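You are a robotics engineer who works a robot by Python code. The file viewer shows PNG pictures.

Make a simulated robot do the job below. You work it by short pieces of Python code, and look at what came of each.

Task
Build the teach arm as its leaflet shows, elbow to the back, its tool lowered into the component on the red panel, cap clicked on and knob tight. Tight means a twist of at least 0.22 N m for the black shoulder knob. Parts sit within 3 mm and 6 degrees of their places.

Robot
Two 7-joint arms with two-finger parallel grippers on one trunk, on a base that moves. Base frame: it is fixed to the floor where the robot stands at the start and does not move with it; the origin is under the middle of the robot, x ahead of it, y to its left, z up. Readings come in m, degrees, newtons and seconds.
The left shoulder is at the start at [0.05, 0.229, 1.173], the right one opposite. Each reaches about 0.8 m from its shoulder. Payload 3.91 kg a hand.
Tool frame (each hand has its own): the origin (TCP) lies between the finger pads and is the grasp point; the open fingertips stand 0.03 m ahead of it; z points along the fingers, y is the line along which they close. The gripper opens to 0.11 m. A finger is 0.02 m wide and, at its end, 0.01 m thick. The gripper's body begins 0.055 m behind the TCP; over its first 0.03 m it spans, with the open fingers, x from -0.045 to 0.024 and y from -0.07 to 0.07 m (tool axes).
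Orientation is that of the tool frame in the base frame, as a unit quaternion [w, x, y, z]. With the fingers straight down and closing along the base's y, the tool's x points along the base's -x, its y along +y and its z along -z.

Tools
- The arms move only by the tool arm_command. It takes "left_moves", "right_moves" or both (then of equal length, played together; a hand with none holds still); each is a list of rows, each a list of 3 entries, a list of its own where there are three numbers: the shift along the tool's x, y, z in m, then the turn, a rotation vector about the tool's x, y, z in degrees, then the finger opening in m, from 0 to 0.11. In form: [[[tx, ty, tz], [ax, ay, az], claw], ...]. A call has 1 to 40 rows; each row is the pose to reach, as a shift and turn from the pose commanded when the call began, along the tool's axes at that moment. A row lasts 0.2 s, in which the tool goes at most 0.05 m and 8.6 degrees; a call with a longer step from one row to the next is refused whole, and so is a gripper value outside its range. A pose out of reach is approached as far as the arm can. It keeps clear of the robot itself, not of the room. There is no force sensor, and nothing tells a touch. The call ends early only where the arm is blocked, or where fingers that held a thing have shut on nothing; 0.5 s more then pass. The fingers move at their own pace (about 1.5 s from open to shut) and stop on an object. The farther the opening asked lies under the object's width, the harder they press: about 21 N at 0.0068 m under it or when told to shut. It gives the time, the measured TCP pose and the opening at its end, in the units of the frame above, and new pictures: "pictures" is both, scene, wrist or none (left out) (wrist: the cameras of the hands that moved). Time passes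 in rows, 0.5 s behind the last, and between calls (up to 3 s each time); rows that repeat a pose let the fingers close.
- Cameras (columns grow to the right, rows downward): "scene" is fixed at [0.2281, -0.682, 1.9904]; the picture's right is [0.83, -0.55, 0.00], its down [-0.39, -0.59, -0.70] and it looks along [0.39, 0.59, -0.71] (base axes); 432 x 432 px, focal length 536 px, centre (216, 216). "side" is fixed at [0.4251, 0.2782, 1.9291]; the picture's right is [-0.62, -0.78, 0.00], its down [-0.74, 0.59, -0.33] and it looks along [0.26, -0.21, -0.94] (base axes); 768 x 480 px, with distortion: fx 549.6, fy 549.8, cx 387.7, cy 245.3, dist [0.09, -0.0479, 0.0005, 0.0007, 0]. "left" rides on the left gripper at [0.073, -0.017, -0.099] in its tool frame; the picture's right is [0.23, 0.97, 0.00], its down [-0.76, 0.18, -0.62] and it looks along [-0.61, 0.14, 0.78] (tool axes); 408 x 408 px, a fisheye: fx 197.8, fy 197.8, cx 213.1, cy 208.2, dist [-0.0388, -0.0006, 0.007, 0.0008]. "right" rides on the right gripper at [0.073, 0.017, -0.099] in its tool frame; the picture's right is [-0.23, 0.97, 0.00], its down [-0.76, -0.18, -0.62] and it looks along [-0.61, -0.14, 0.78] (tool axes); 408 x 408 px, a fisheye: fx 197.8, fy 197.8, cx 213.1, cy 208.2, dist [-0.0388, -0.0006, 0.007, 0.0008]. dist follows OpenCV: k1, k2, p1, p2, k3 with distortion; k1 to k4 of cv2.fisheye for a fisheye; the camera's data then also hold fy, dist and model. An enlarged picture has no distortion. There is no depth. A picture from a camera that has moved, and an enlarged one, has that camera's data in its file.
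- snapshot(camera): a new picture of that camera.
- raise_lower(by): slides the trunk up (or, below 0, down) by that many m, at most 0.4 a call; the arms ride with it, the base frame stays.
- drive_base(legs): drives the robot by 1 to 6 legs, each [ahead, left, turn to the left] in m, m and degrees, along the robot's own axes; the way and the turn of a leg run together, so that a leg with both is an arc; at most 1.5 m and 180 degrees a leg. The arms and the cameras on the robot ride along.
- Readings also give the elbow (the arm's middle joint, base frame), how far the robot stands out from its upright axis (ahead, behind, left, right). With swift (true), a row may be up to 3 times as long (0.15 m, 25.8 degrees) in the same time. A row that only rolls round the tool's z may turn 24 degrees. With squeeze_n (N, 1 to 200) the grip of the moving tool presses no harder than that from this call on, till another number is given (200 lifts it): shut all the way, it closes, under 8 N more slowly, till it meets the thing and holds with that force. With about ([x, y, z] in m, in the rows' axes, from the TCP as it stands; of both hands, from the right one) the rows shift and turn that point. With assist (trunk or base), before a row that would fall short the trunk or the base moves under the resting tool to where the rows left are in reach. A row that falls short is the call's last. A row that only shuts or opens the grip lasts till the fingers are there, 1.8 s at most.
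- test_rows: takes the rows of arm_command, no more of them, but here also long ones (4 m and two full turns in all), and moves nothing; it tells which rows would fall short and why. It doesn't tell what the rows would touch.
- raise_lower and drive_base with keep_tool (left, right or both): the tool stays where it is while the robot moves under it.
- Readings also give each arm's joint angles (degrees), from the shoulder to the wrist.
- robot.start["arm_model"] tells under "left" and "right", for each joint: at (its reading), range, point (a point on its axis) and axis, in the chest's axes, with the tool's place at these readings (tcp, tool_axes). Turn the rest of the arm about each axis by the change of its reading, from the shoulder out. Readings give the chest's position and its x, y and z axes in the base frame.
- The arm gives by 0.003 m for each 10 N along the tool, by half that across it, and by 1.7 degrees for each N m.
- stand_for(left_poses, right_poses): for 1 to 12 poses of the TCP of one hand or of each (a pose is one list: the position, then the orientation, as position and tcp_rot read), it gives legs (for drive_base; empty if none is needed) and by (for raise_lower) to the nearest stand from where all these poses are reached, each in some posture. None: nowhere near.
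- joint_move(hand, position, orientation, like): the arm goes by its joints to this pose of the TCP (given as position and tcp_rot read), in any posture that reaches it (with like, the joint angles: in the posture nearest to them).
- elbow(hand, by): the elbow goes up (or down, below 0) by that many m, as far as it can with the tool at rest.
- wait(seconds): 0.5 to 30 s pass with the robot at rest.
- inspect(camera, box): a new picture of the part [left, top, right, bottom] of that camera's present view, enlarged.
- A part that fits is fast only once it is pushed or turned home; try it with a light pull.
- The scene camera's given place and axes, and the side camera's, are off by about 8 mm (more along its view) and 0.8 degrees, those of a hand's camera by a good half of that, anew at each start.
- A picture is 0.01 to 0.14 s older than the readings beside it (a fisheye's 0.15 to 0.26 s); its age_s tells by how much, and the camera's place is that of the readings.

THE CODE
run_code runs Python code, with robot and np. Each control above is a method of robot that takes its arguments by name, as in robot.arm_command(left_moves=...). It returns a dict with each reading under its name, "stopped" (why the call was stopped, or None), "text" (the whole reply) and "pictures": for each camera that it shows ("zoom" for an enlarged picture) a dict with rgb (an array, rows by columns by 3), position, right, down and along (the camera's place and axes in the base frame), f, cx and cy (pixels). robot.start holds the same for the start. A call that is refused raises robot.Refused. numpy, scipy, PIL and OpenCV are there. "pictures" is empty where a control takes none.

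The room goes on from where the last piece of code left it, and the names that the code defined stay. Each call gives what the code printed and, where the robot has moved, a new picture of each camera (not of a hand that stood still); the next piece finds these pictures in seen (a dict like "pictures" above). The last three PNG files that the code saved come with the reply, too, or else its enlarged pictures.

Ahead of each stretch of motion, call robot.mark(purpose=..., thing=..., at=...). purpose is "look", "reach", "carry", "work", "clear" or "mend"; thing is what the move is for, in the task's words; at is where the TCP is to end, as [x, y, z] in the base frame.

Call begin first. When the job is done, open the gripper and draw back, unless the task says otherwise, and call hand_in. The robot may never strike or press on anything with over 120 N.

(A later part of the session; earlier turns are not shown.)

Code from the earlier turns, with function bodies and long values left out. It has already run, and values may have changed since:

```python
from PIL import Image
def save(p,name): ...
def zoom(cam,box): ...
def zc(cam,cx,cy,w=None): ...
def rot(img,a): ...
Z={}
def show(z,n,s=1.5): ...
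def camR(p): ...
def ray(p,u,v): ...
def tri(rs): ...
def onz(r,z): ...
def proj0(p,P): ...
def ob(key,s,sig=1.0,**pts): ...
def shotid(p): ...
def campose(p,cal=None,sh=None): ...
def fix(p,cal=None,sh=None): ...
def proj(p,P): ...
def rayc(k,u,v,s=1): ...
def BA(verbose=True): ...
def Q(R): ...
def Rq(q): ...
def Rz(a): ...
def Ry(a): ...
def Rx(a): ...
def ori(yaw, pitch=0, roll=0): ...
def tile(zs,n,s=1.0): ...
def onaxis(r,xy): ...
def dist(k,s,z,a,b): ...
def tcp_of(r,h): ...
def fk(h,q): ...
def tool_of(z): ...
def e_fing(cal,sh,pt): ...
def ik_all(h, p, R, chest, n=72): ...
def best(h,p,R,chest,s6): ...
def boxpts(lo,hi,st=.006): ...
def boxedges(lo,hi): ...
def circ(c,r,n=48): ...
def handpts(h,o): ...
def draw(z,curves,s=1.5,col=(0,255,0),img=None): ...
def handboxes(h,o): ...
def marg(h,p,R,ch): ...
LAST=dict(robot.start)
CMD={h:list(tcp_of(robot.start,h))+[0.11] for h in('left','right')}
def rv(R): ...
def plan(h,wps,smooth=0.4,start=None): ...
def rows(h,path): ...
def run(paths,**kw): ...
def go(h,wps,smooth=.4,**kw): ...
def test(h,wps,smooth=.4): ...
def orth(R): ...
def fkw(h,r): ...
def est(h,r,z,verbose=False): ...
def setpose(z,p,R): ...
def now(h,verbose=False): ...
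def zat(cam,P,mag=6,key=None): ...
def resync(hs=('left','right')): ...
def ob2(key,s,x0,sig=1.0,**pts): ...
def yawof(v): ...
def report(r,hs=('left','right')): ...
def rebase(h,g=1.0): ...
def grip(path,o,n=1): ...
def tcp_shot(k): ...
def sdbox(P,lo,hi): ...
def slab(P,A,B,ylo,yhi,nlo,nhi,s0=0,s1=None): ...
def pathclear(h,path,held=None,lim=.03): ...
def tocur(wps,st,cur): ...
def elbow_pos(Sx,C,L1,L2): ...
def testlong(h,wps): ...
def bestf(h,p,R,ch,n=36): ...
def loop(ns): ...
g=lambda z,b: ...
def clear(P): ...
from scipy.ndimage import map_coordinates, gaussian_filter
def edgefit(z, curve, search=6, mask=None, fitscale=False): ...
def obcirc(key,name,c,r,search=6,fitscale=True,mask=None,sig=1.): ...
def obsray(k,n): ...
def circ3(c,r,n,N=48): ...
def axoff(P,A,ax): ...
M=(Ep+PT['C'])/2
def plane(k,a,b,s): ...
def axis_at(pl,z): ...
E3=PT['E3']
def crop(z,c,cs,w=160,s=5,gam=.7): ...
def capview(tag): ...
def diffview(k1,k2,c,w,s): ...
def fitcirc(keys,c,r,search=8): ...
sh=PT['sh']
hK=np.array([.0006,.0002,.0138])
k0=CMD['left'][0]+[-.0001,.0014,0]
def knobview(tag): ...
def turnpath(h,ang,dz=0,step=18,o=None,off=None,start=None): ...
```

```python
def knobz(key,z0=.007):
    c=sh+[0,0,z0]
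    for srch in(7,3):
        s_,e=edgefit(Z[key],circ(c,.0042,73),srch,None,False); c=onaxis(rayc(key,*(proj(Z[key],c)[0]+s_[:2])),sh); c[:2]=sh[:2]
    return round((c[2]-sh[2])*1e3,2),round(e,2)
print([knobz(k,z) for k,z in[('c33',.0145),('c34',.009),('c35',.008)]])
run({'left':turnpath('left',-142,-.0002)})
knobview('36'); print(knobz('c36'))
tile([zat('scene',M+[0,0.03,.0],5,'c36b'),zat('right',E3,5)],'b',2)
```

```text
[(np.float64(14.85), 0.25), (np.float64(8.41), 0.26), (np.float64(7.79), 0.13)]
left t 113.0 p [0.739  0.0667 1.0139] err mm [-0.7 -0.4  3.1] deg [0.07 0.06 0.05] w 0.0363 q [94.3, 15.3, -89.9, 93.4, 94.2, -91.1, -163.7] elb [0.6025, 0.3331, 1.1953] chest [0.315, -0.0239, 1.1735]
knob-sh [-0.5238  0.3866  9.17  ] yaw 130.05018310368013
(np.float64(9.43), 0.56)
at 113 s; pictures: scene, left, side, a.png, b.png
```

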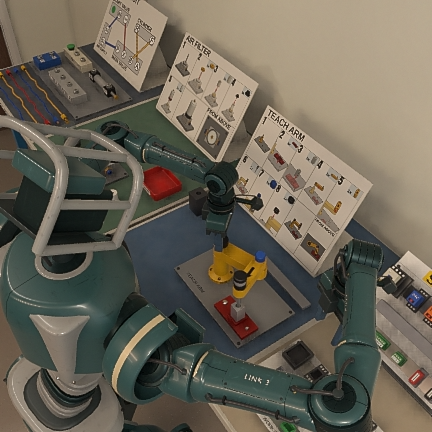

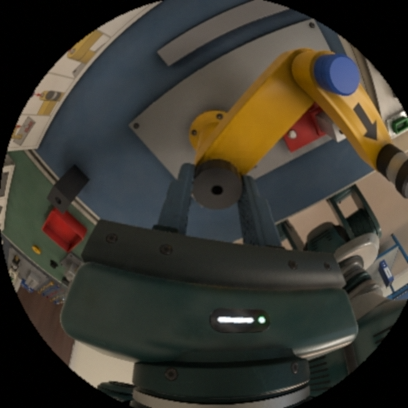

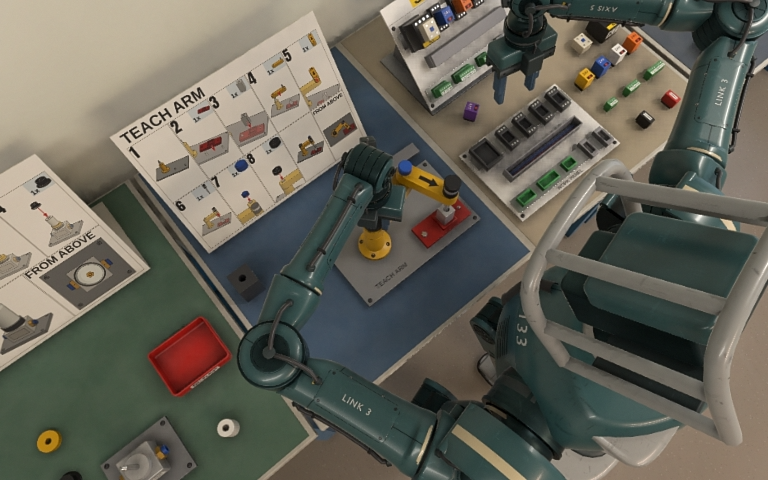

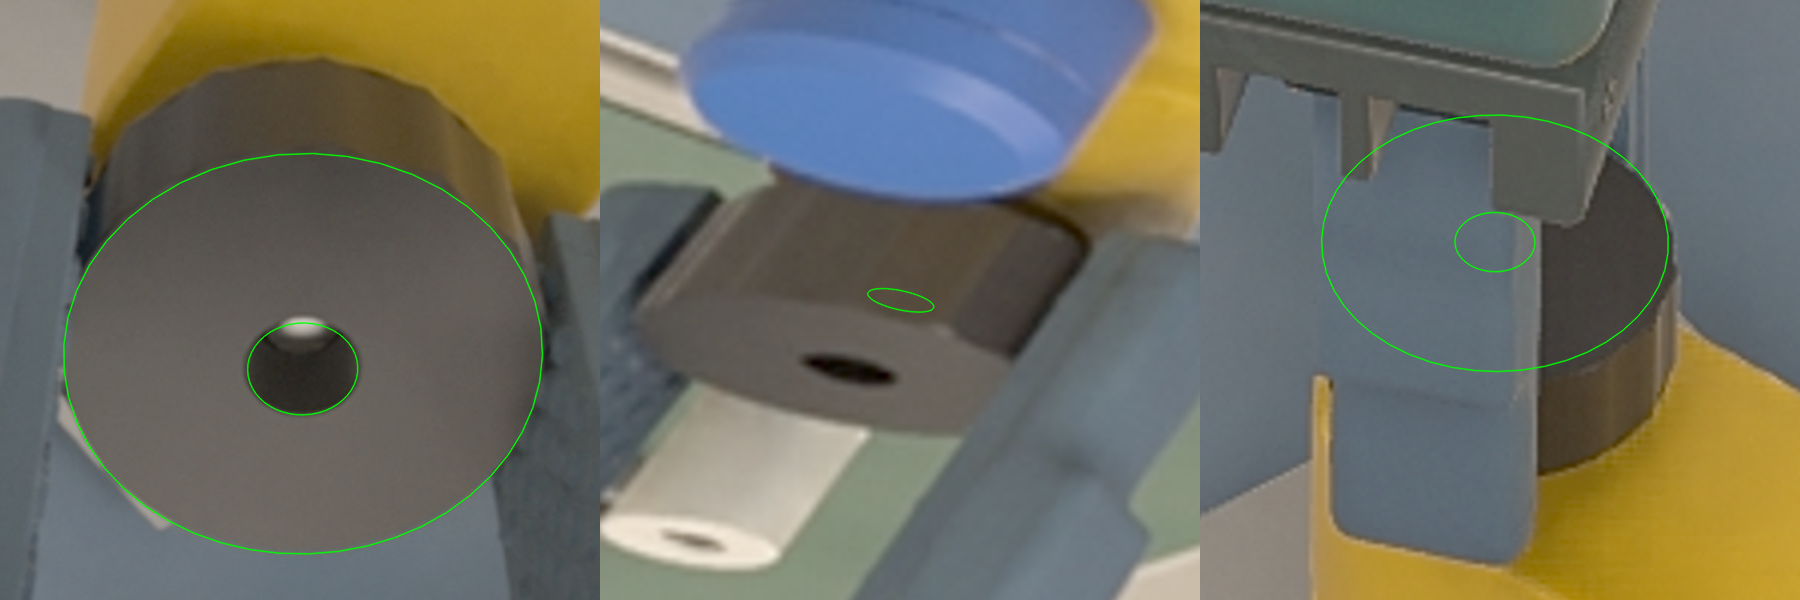

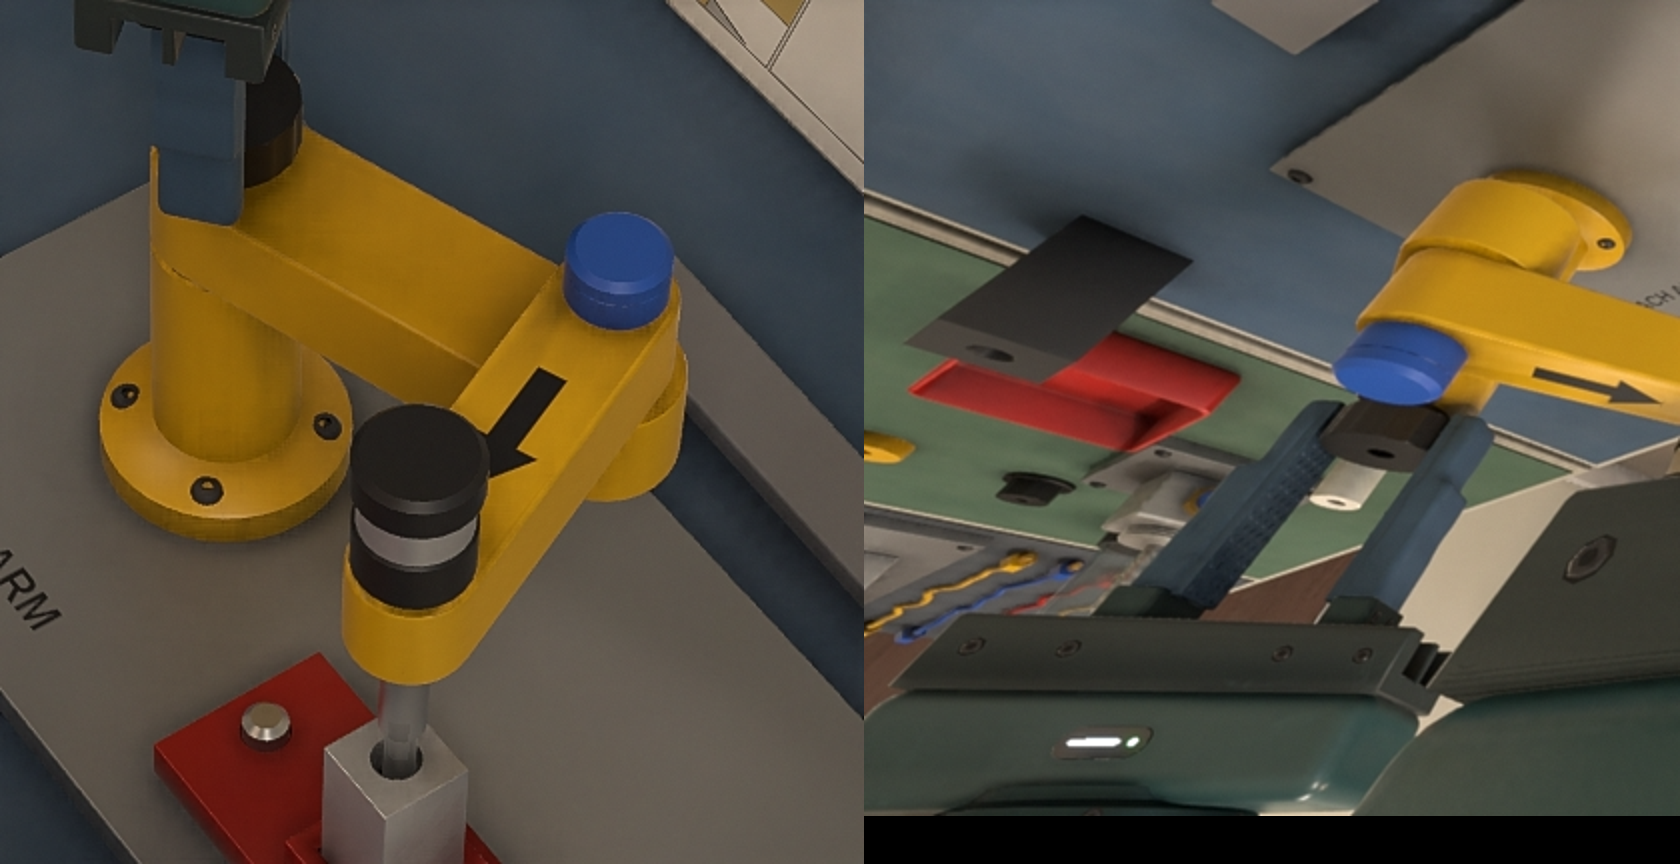

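```python
Z0=np.zeros(3)
def rewind(ang,dz,dxy=(0,0)):
    p,R,o=CMD['left']; p=p+[dxy[0],dxy[1],dz]
    pa=[(p,R,o),(p,R,.05)] if abs(dz)>1e-4 else [(p,R,.05)]
    pa+=turnpath('left',ang,0,23,.05,Z0,pa[-1]); return pa+[(pa[-1][0],pa[-1][1],.025)]*2
p,R,_=CMD['left']; dxy=(R@[.0004,.0001,0])[:2]
run({'left':rewind(324,.0017,dxy)},squeeze_n=15)
knobview('37'); print(knobz('c37')); import shutil; shutil.copy('a.png','b.png')
if .034<LAST['left_gripper_width']<.039:
    run({'left':turnpath('left',-324,-.0013,21,None,Z0)})
    knobview('38')
```

```text
left t 118.4 p [0.74   0.0665 1.012 ] err mm [ 0.1 -0.1 -0.5] deg [-0.    0.13  0.1 ] w 0.0371 q [104.9, 14.3, -102.7, 93.5, 104.2, -80.5, 158.6] elb [0.5949, 0.3257, 1.2489] chest [0.3146, -0.0263, 1.173]
knob-sh [0.0338 0.1975 7.3125] yaw 94.10013151347476
(np.float64(7.39), 0.24)
left t 122.2 p [0.7388 0.0661 1.0109] err mm [-1.  -0.6 -0.3] deg [-0.06  0.1  -0.42] w 0.0371 q [94.0, 15.4, -89.8, 93.6, 94.1, -91.0, -164.1] elb [0.602, 0.3327, 1.1935] chest [0.3144, -0.0262, 1.1733]
knob-sh [-0.7036 -0.2043  6.1925] yaw 129.58228459136683
at 122 s; pictures: scene, side, b.png, a.png
```

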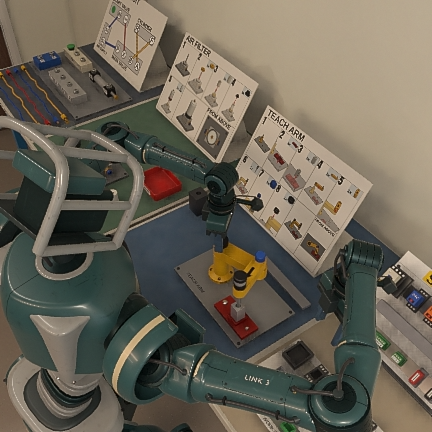

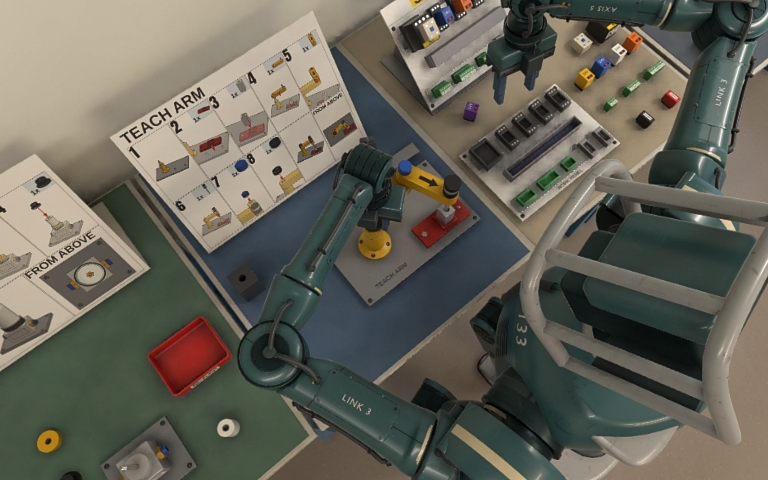

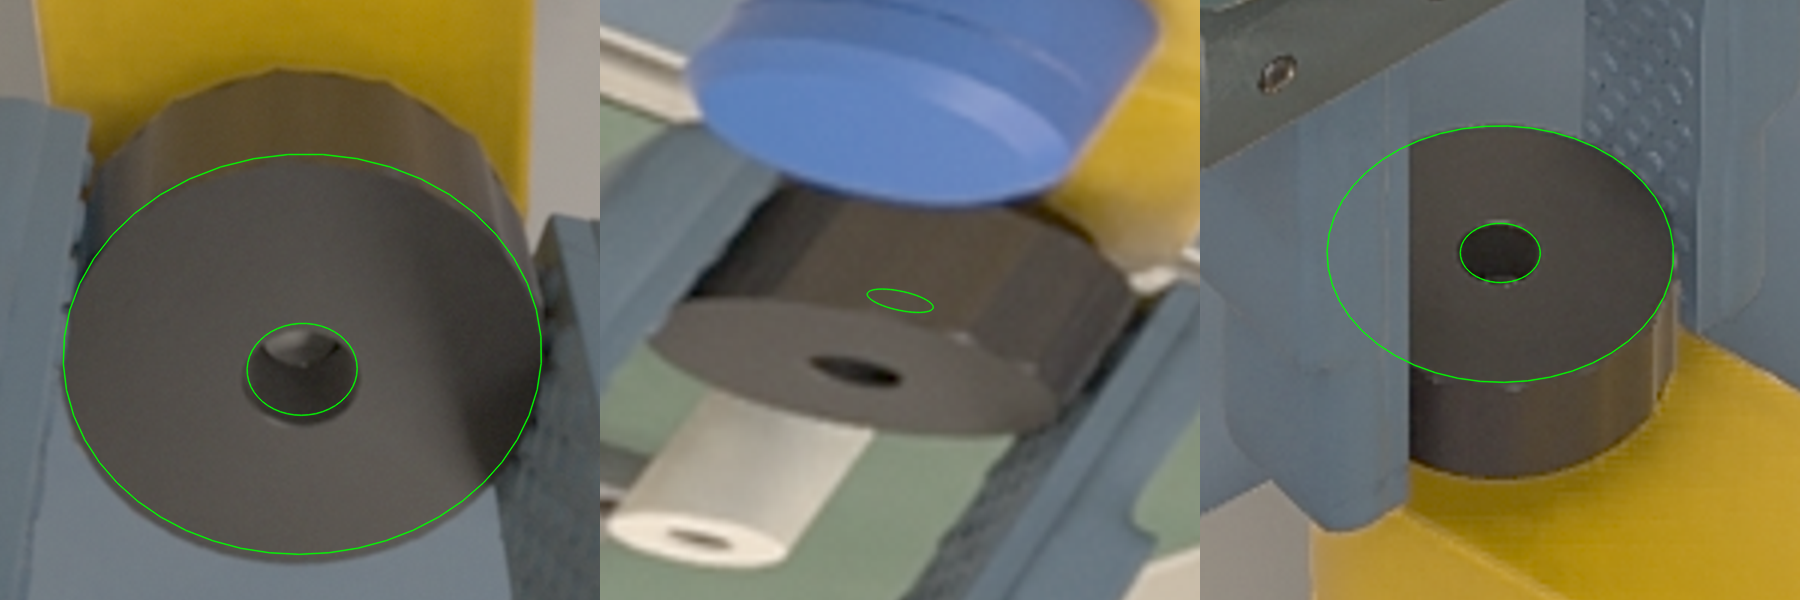

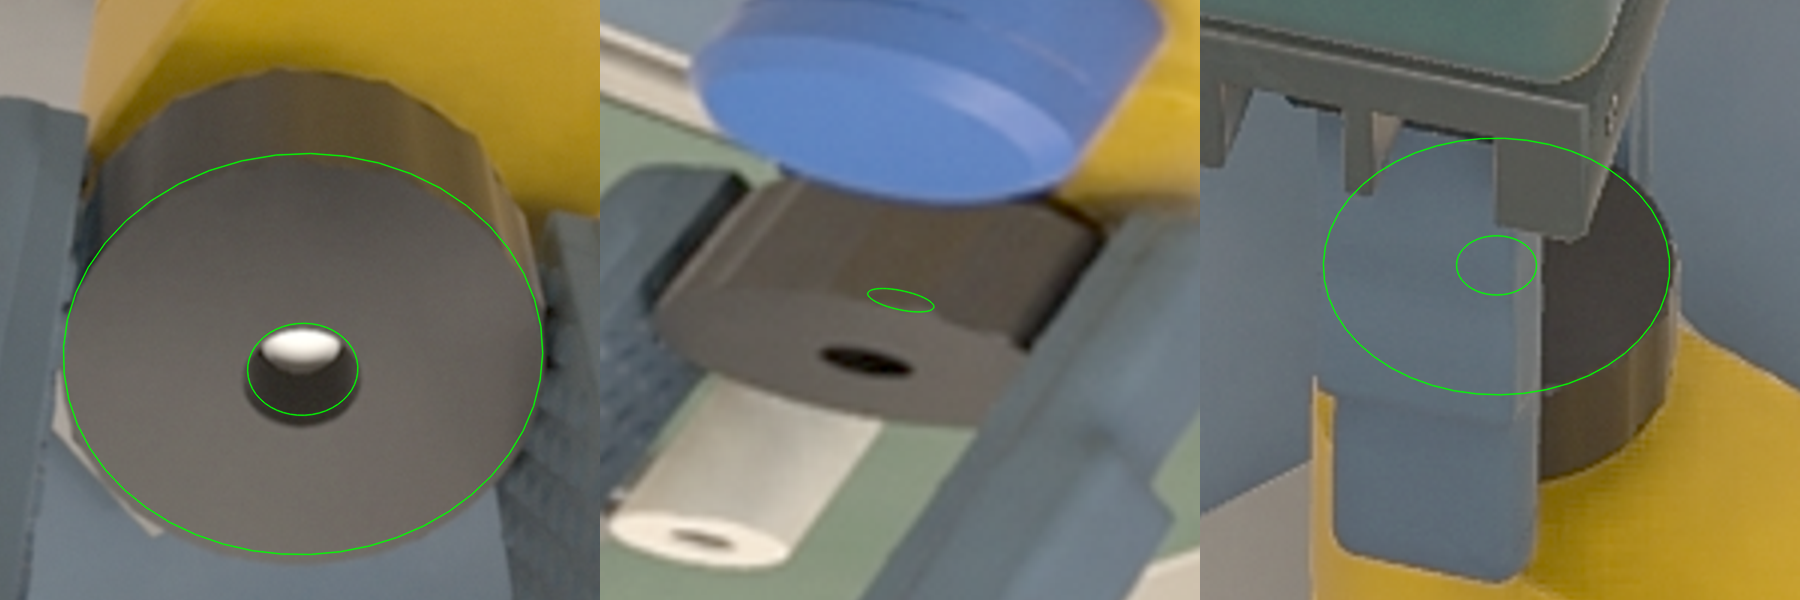

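```python
run({'left':rewind(324,0)})
knobview('39'); print(knobz('c39',.006)); shutil.copy('a.png','b.png')
if .034<LAST['left_gripper_width']<.039:
    run({'left':turnpath('left',-216,-.0008,21,None,Z0)})
    knobview('40'); print(knobz('c40',.0055))
```

```text
left t 127.5 p [0.7401 0.0675 1.0103] err mm [ 0.3  0.8 -0.9] deg [0.17 0.06 0.11] w 0.037 q [104.0, 14.3, -101.9, 93.5, 103.2, -81.2, 158.9] elb [0.5947, 0.3261, 1.2415] chest [0.315, -0.0247, 1.1723]
knob-sh [0.2017 1.2303 5.5566] yaw 94.10976728195254
(np.float64(6.16), 0.24)
left t 130.5 p [0.7388 0.0655 1.0093] err mm [-1.  -1.1 -1.1] deg [-0.34  0.17 -0.22] w 0.037 q [96.0, 15.3, -92.5, 93.6, 96.0, -88.5, -56.0] elb [0.5996, 0.3306, 1.2038] chest [0.315, -0.0251, 1.1724]
knob-sh [-0.5006  0.1457  4.624 ] yaw -122.2171359721126
(np.float64(5.55), 0.27)
at 130 s; pictures: scene, left, side, b.png, a.png
```

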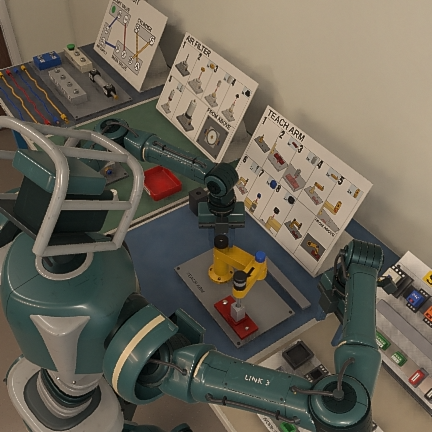

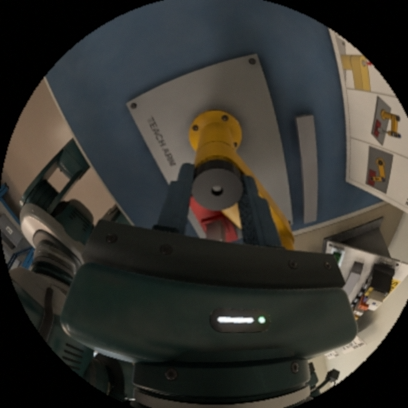

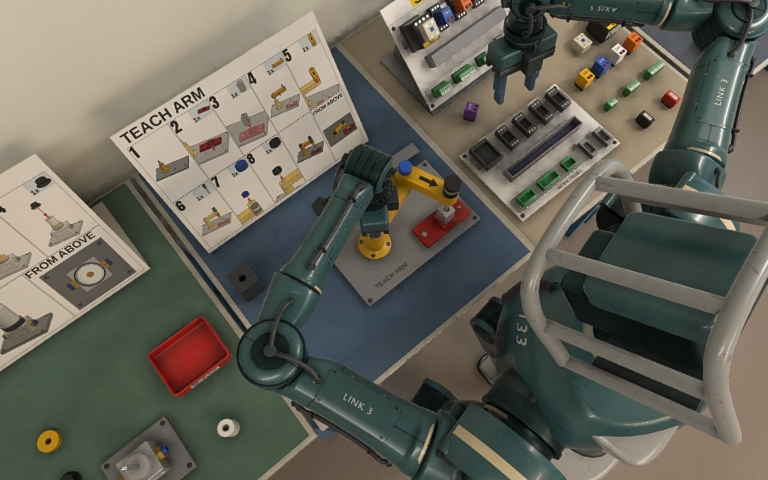

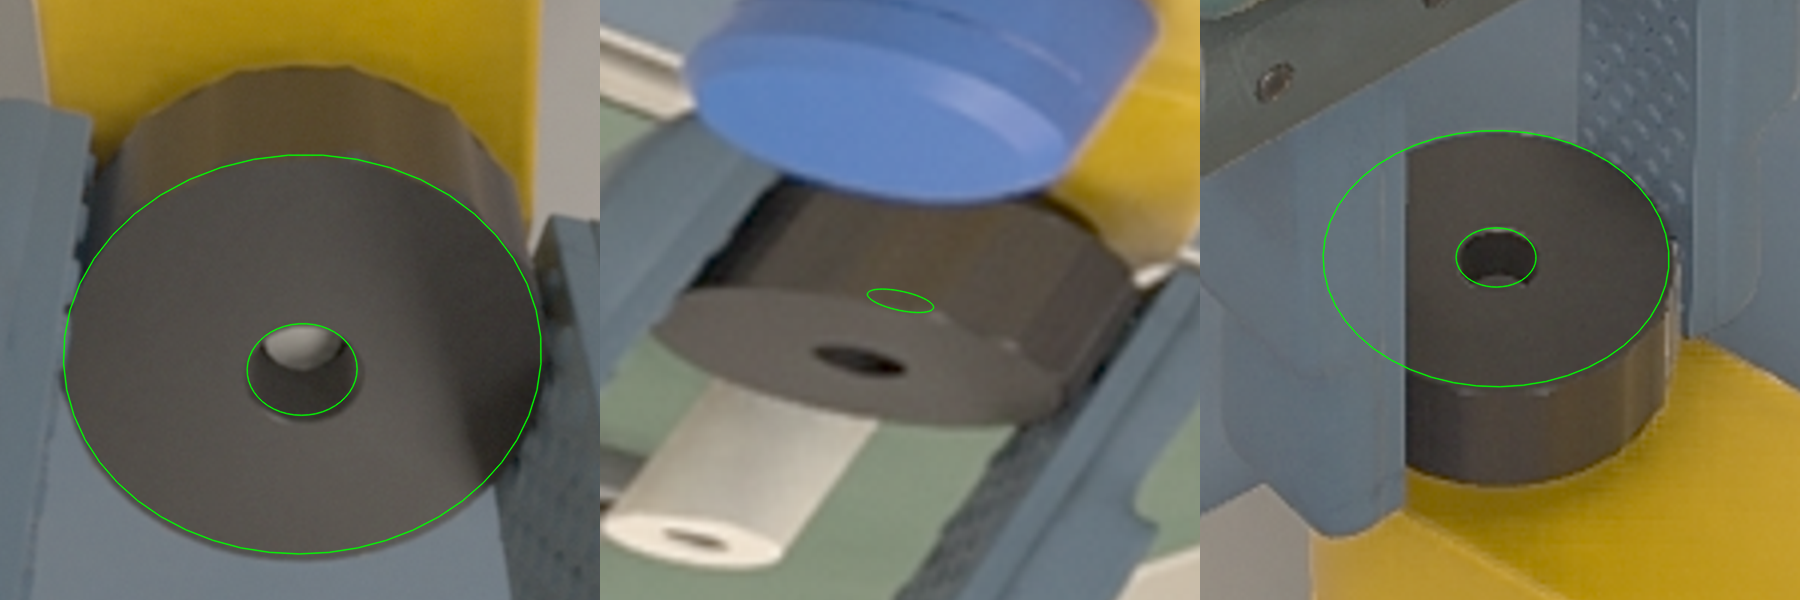

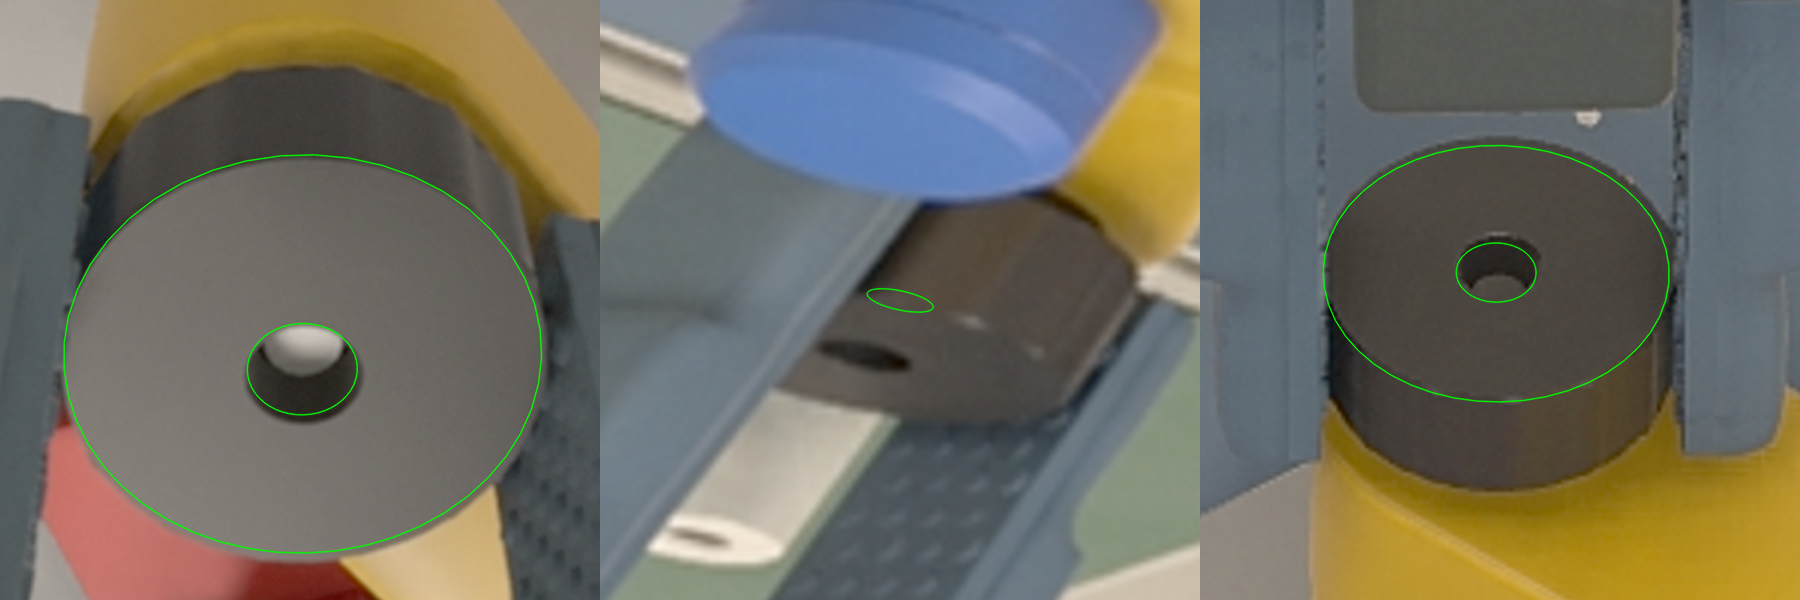

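```python
run({'left':turnpath('left',-108,-.0004,16,None,Z0)})
knobview('41')
def ribs(key):
    # radius of the knob's lower rim against angle in the hand's frame
    z=Z[key]; p,R=tool_of(z); a=np.radians(np.arange(-62,62.1,.5)); rr=np.arange(.0145,.022,.00005)
    P=np.array([[r_*np.cos(t),r_*np.sin(t),hK[2]+.0155] for t in a for r_ in rr])@R.T+p
    uv=proj0(fix(z,None,{}),P)-.5
    return np.stack([map_coordinates(z['rgb'][...,c].astype(float),[uv[:,1],uv[:,0]],order=3) for c in range(3)],-1).reshape(len(a),len(rr),3).transpose(1,0,2)
def ribpic(keys,n='b'):
    im=np.vstack([(255*(ribs(k).clip(0,255)/255)**.55)[::-1] for k in keys]).astype(np.uint8)
    Image.fromarray(im).resize((1245,im.shape[0]),Image.BICUBIC).save(n+'.png')
ribpic(['l37','l38','l39','l40','l41'])
```

```text
left t 132.6 p [0.739  0.0671 1.0088] err mm [-0.9  0.4 -1.2] deg [ 0.04  0.13 -0.15] w 0.037 q [93.5, 15.4, -89.5, 93.6, 93.6, -91.3, -163.8] elb [0.599, 0.336, 1.1936] chest [0.3148, -0.0248, 1.1722]
knob-sh [-0.5658  0.8284  4.1067] yaw 129.85103661098006
at 133 s; pictures: scene, left, side, a.png, b.png
```

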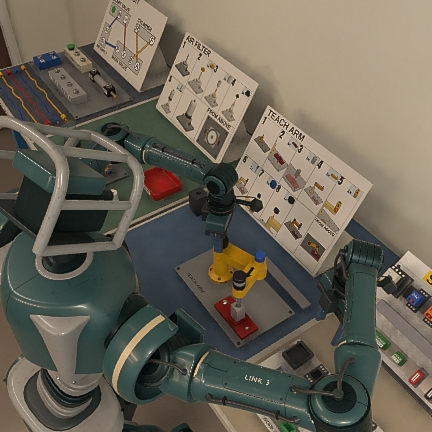

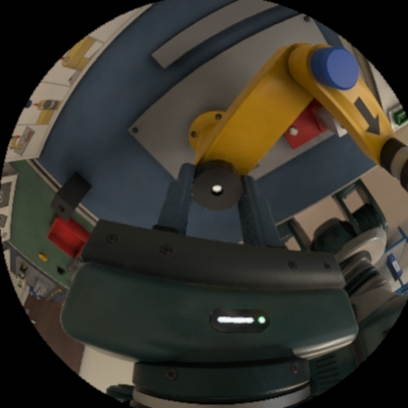

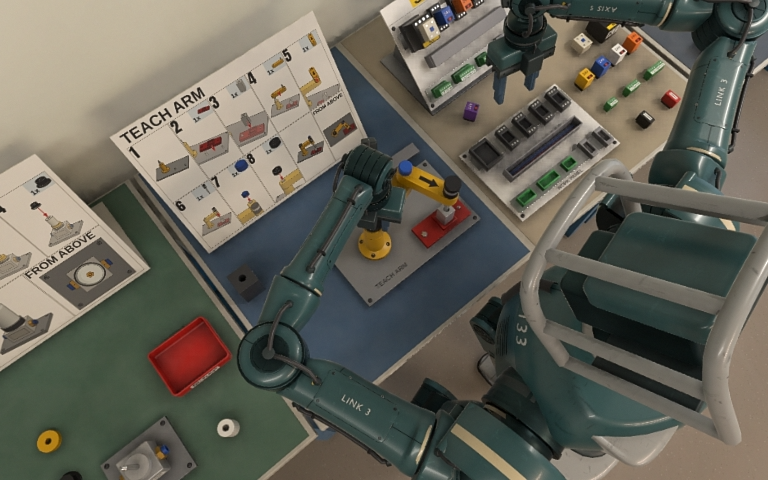

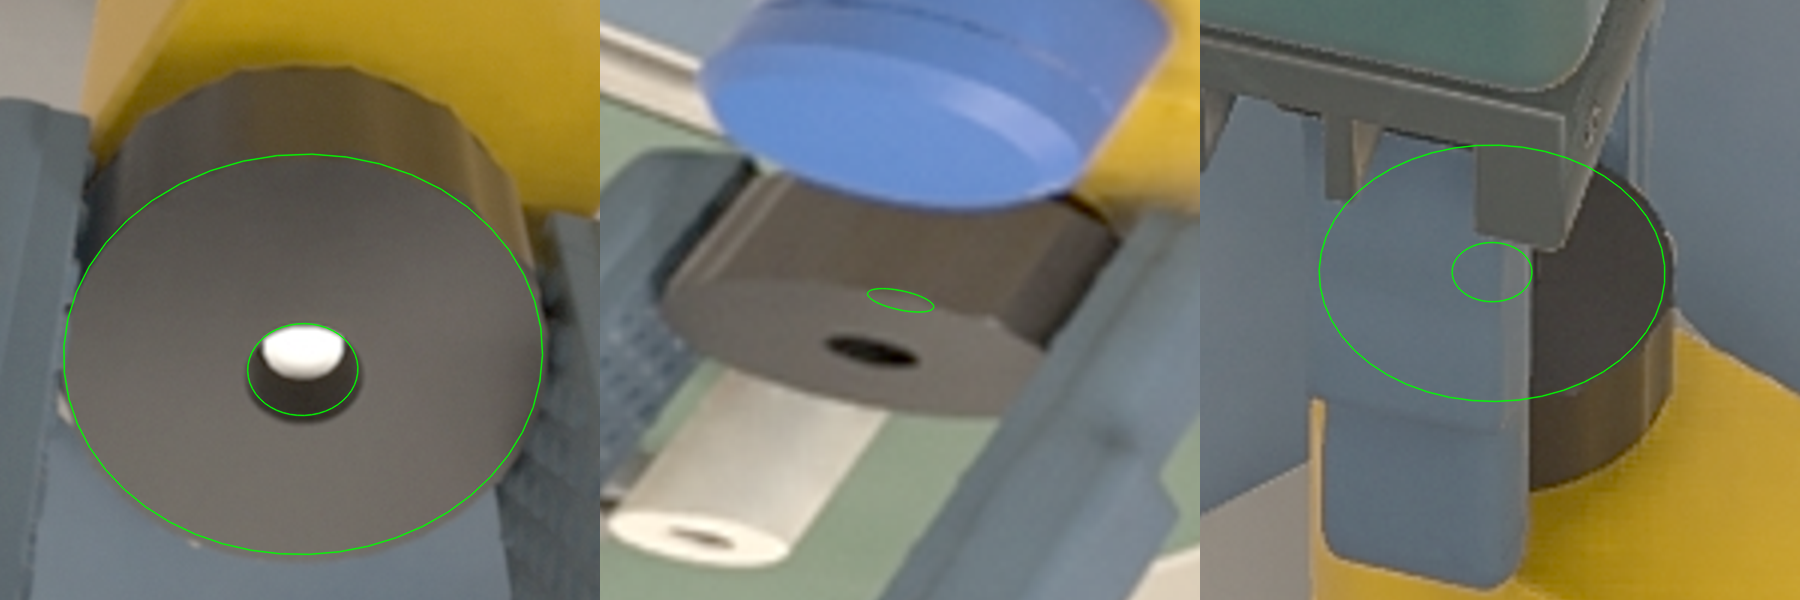

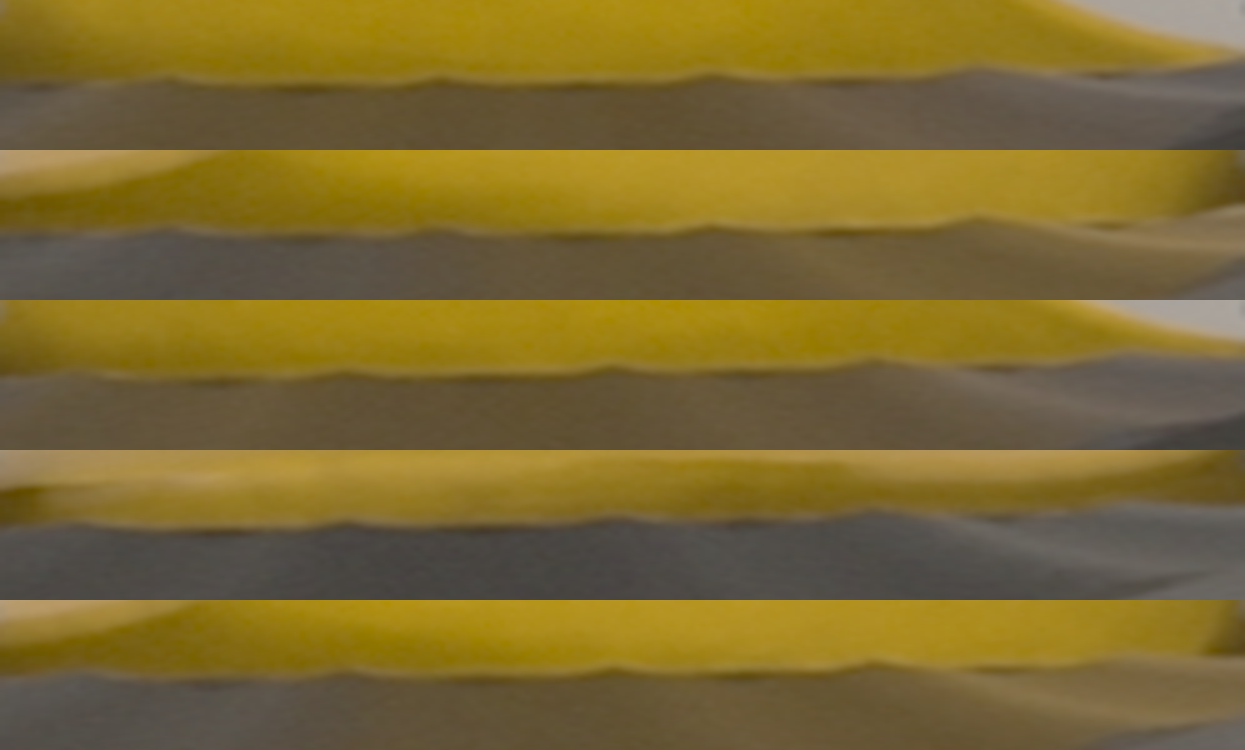

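```python
run({'left':rewind(324,0)})
knobview('42'); print(knobz('c42',.005))
assert .034<LAST['left_gripper_width']<.039
run({'left':turnpath('left',-116,-.0003,16,None,Z0)})
knobview('43'); ribpic(['l42','l43'])
```

```text
left t 137.7 p [0.7393 0.0669 1.0091] err mm [-0.6  0.2 -0.9] deg [ 0.03 -0.2  -0.01] w 0.037 q [104.0, 14.5, -101.9, 93.9, 102.9, -80.9, 159.1] elb [0.5975, 0.3296, 1.2413] chest [0.3152, -0.0249, 1.1721]
knob-sh [-0.5666  0.5746  4.3506] yaw 93.98850415518696
(np.float64(4.99), 0.27)
left t 139.9 p [0.7409 0.0657 1.0089] err mm [ 1.  -1.  -0.8] deg [-0.22 -0.03  0.19] w 0.037 q [98.6, 15.1, -95.5, 93.4, 98.2, -86.1, 43.9] elb [0.6006, 0.3327, 1.216] chest [0.3164, -0.0254, 1.172]
knob-sh [0.6574 0.3445 4.2253] yaw -21.813831801212398
at 140 s; pictures: scene, left, side, a.png, b.png
```

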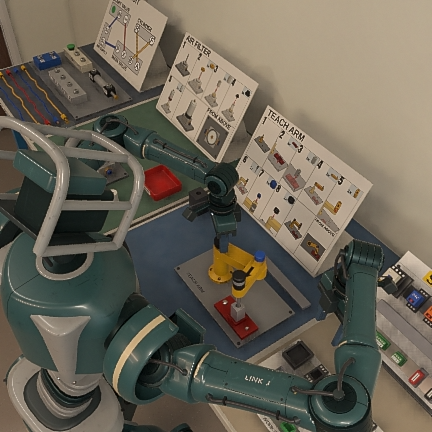

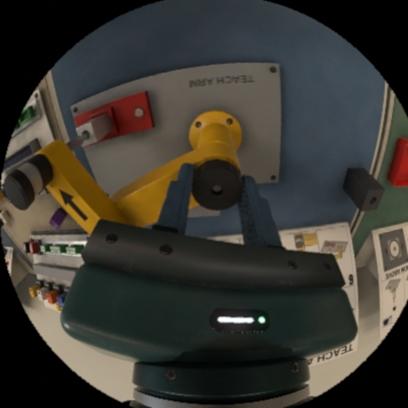

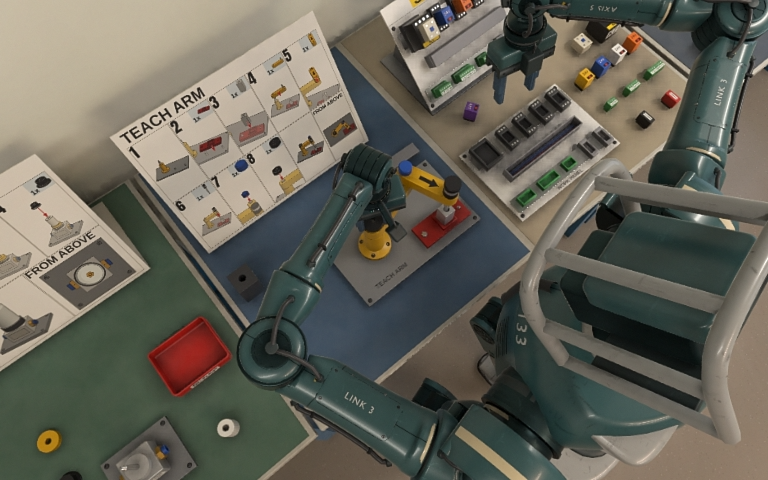

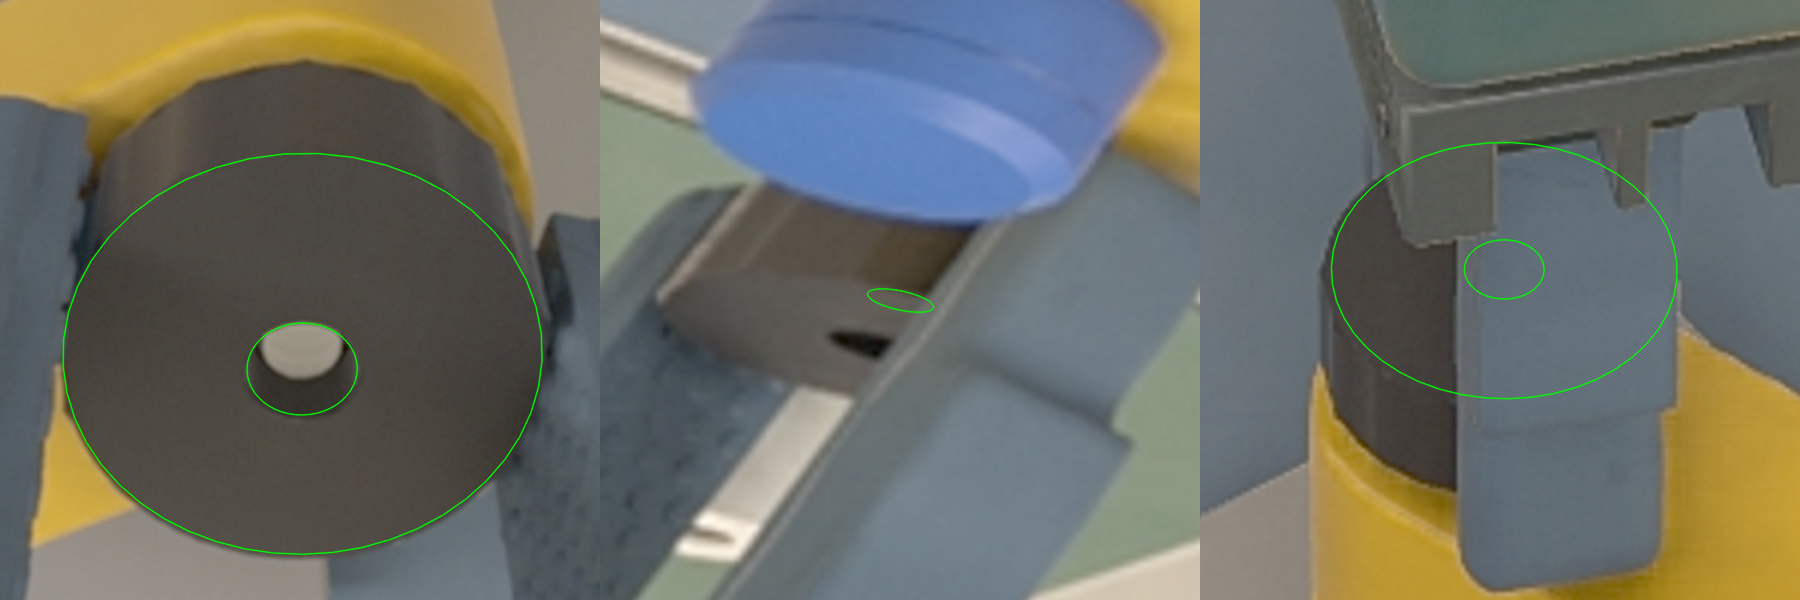

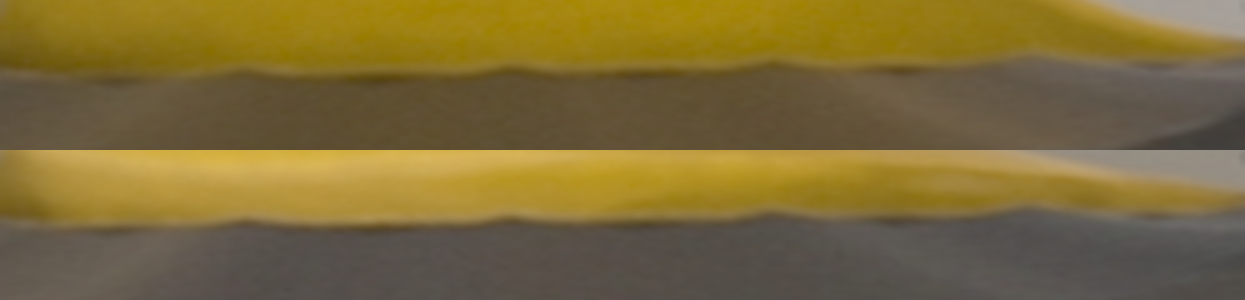

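```python
run({'left':turnpath('left',-64,-.0001,12,None,Z0)})
knobview('44'); print(knobz('c44',.0045)); ribpic(['l42','l43','l44'])
tile([zat('side',M,6,'s44b'),zat('scene',M+[0,0,.01],6,'c44b')],'c',1.5)
```

```text
left t 141.6 p [0.7396 0.0656 1.009 ] err mm [-0.3 -1.1 -0.6] deg [0.04 0.08 0.1 ] w 0.0372 q [96.4, 15.3, -93.2, 93.5, 96.2, -88.2, -19.8] elb [0.6018, 0.3323, 1.209] chest [0.3148, -0.0265, 1.1741]
knob-sh [-0.0438  0.484   4.2932] yaw -85.89697163348599
(np.float64(4.48), 0.27)
at 142 s; pictures: scene, left, side, a.png, b.png, c.png
```

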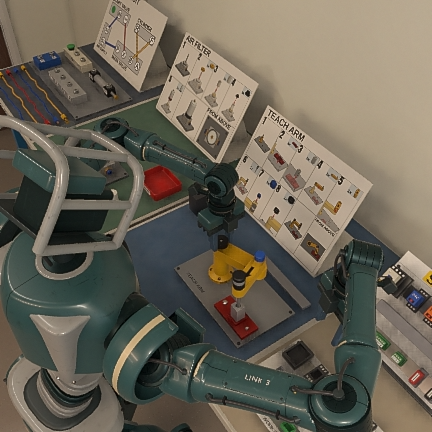

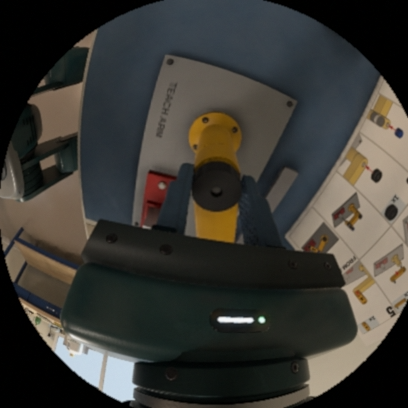

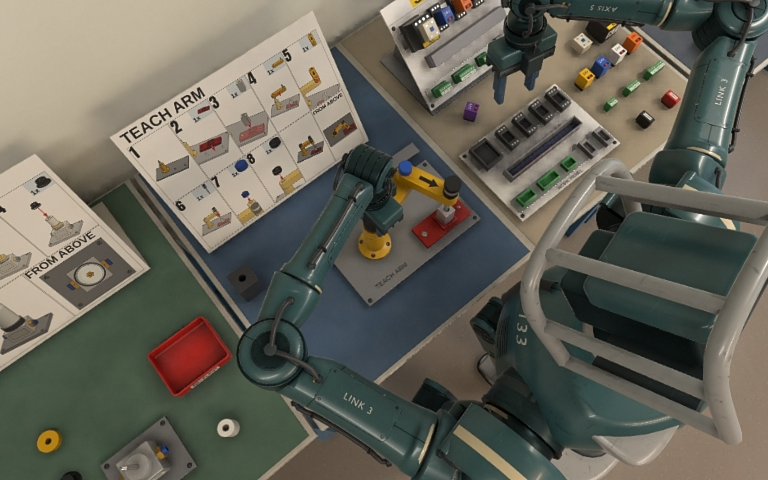

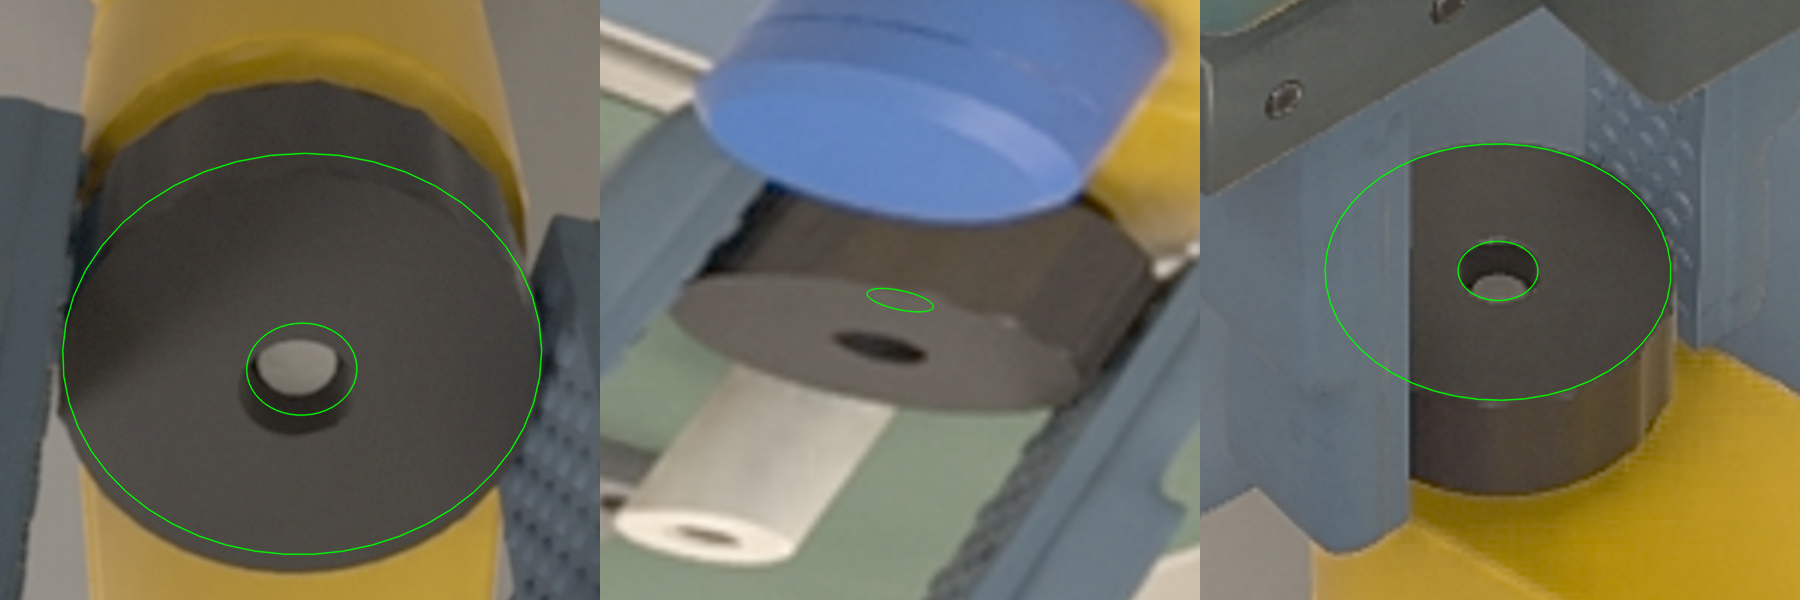

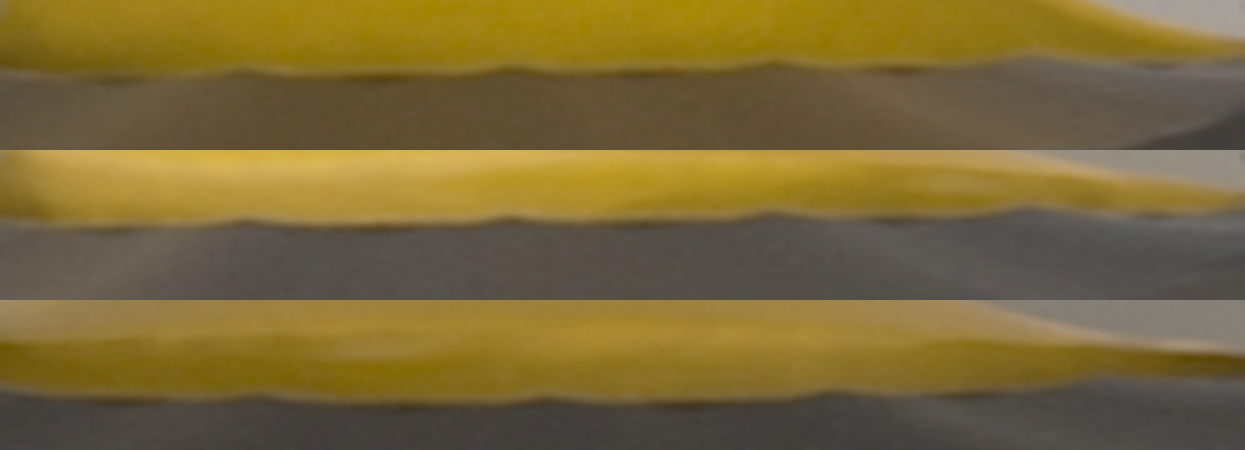

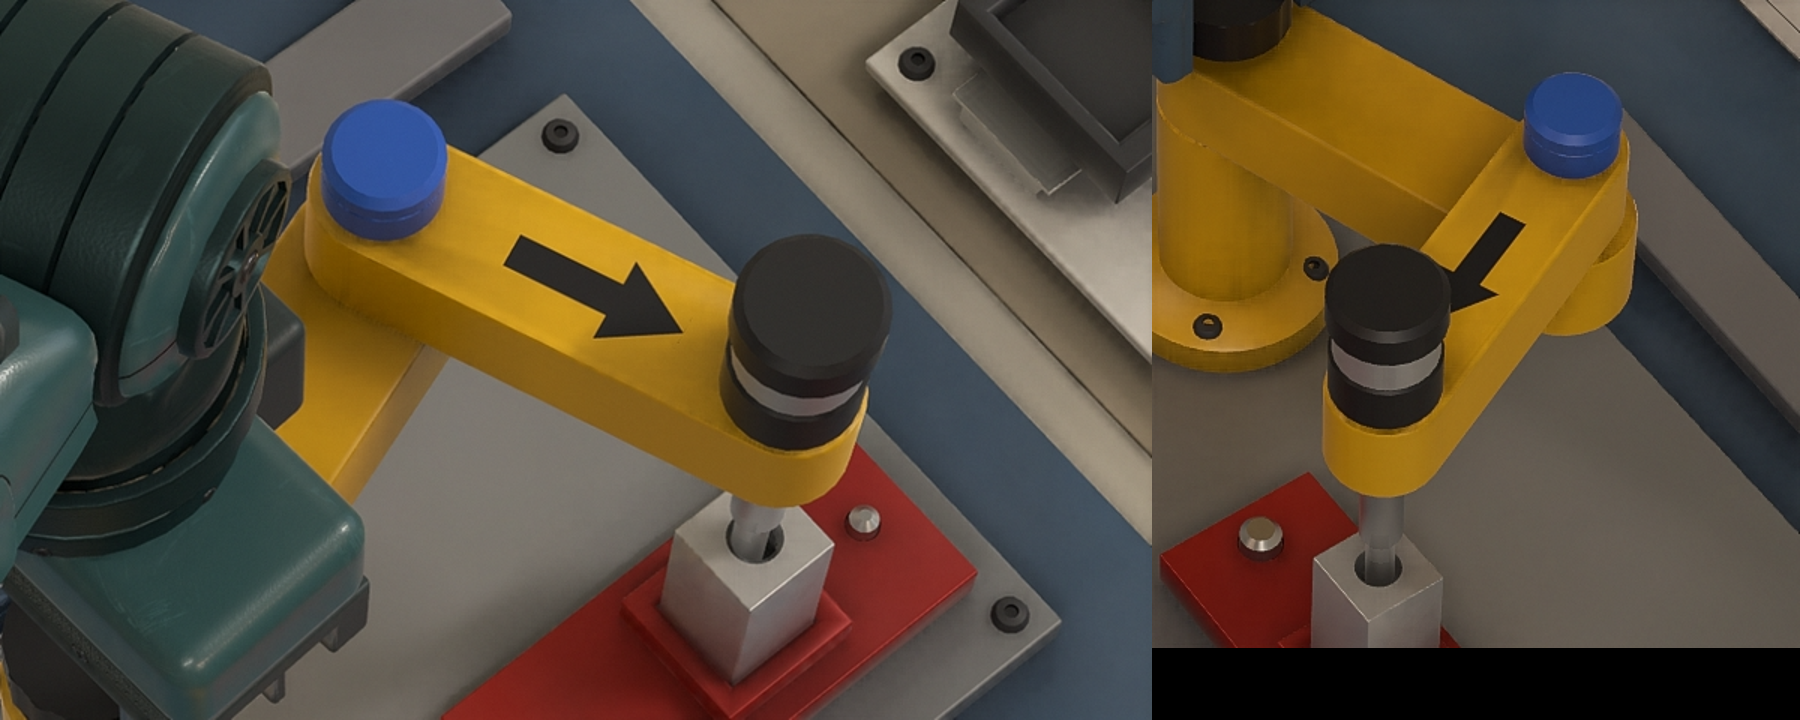

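```python
p,R,o=CMD['left']
pa=[(p,R,.02)]; pa+=turnpath('left',-38,0,7,.02,Z0,pa[-1])
run({'left':pa},squeeze_n=200)
now('left',True)
knobview('45'); print(knobz('c45',.0045)); ribpic(['l43','l44','l45'])
tile([crop(Z[k],sh,[],110,5,.5) for k in('c44','c45')]+[crop(Z[k],sh,[],90,4,.5) for k in('r44','r45')],'c')
```

```text
left t 143.8 p [0.7404 0.0671 1.0095] err mm [ 0.5  0.4 -0.1] deg [-0.03  0.03  0.71] w 0.0372 q [95.6, 15.4, -92.0, 93.5, 95.4, -89.2, -57.2] elb [0.5982, 0.3329, 1.2048] chest [0.3165, -0.0252, 1.1726]
left [0.7404 0.0671 1.0095] [array([-1.2, -0.2,  0.1]), array([ 0.2, -0.1,  0.3]), array([ 0.9,  0.3, -0.4])] [array([ 0.03, -0.03,  0.01]), array([-0.07,  0.01, -0.05]), array([0.04, 0.02, 0.04])]
knob-sh [1.09   1.7791 4.7979] yaw -123.29218446464871
(np.float64(4.51), 0.37)
at 144 s; pictures: scene, left, side, a.png, b.png, c.png
```

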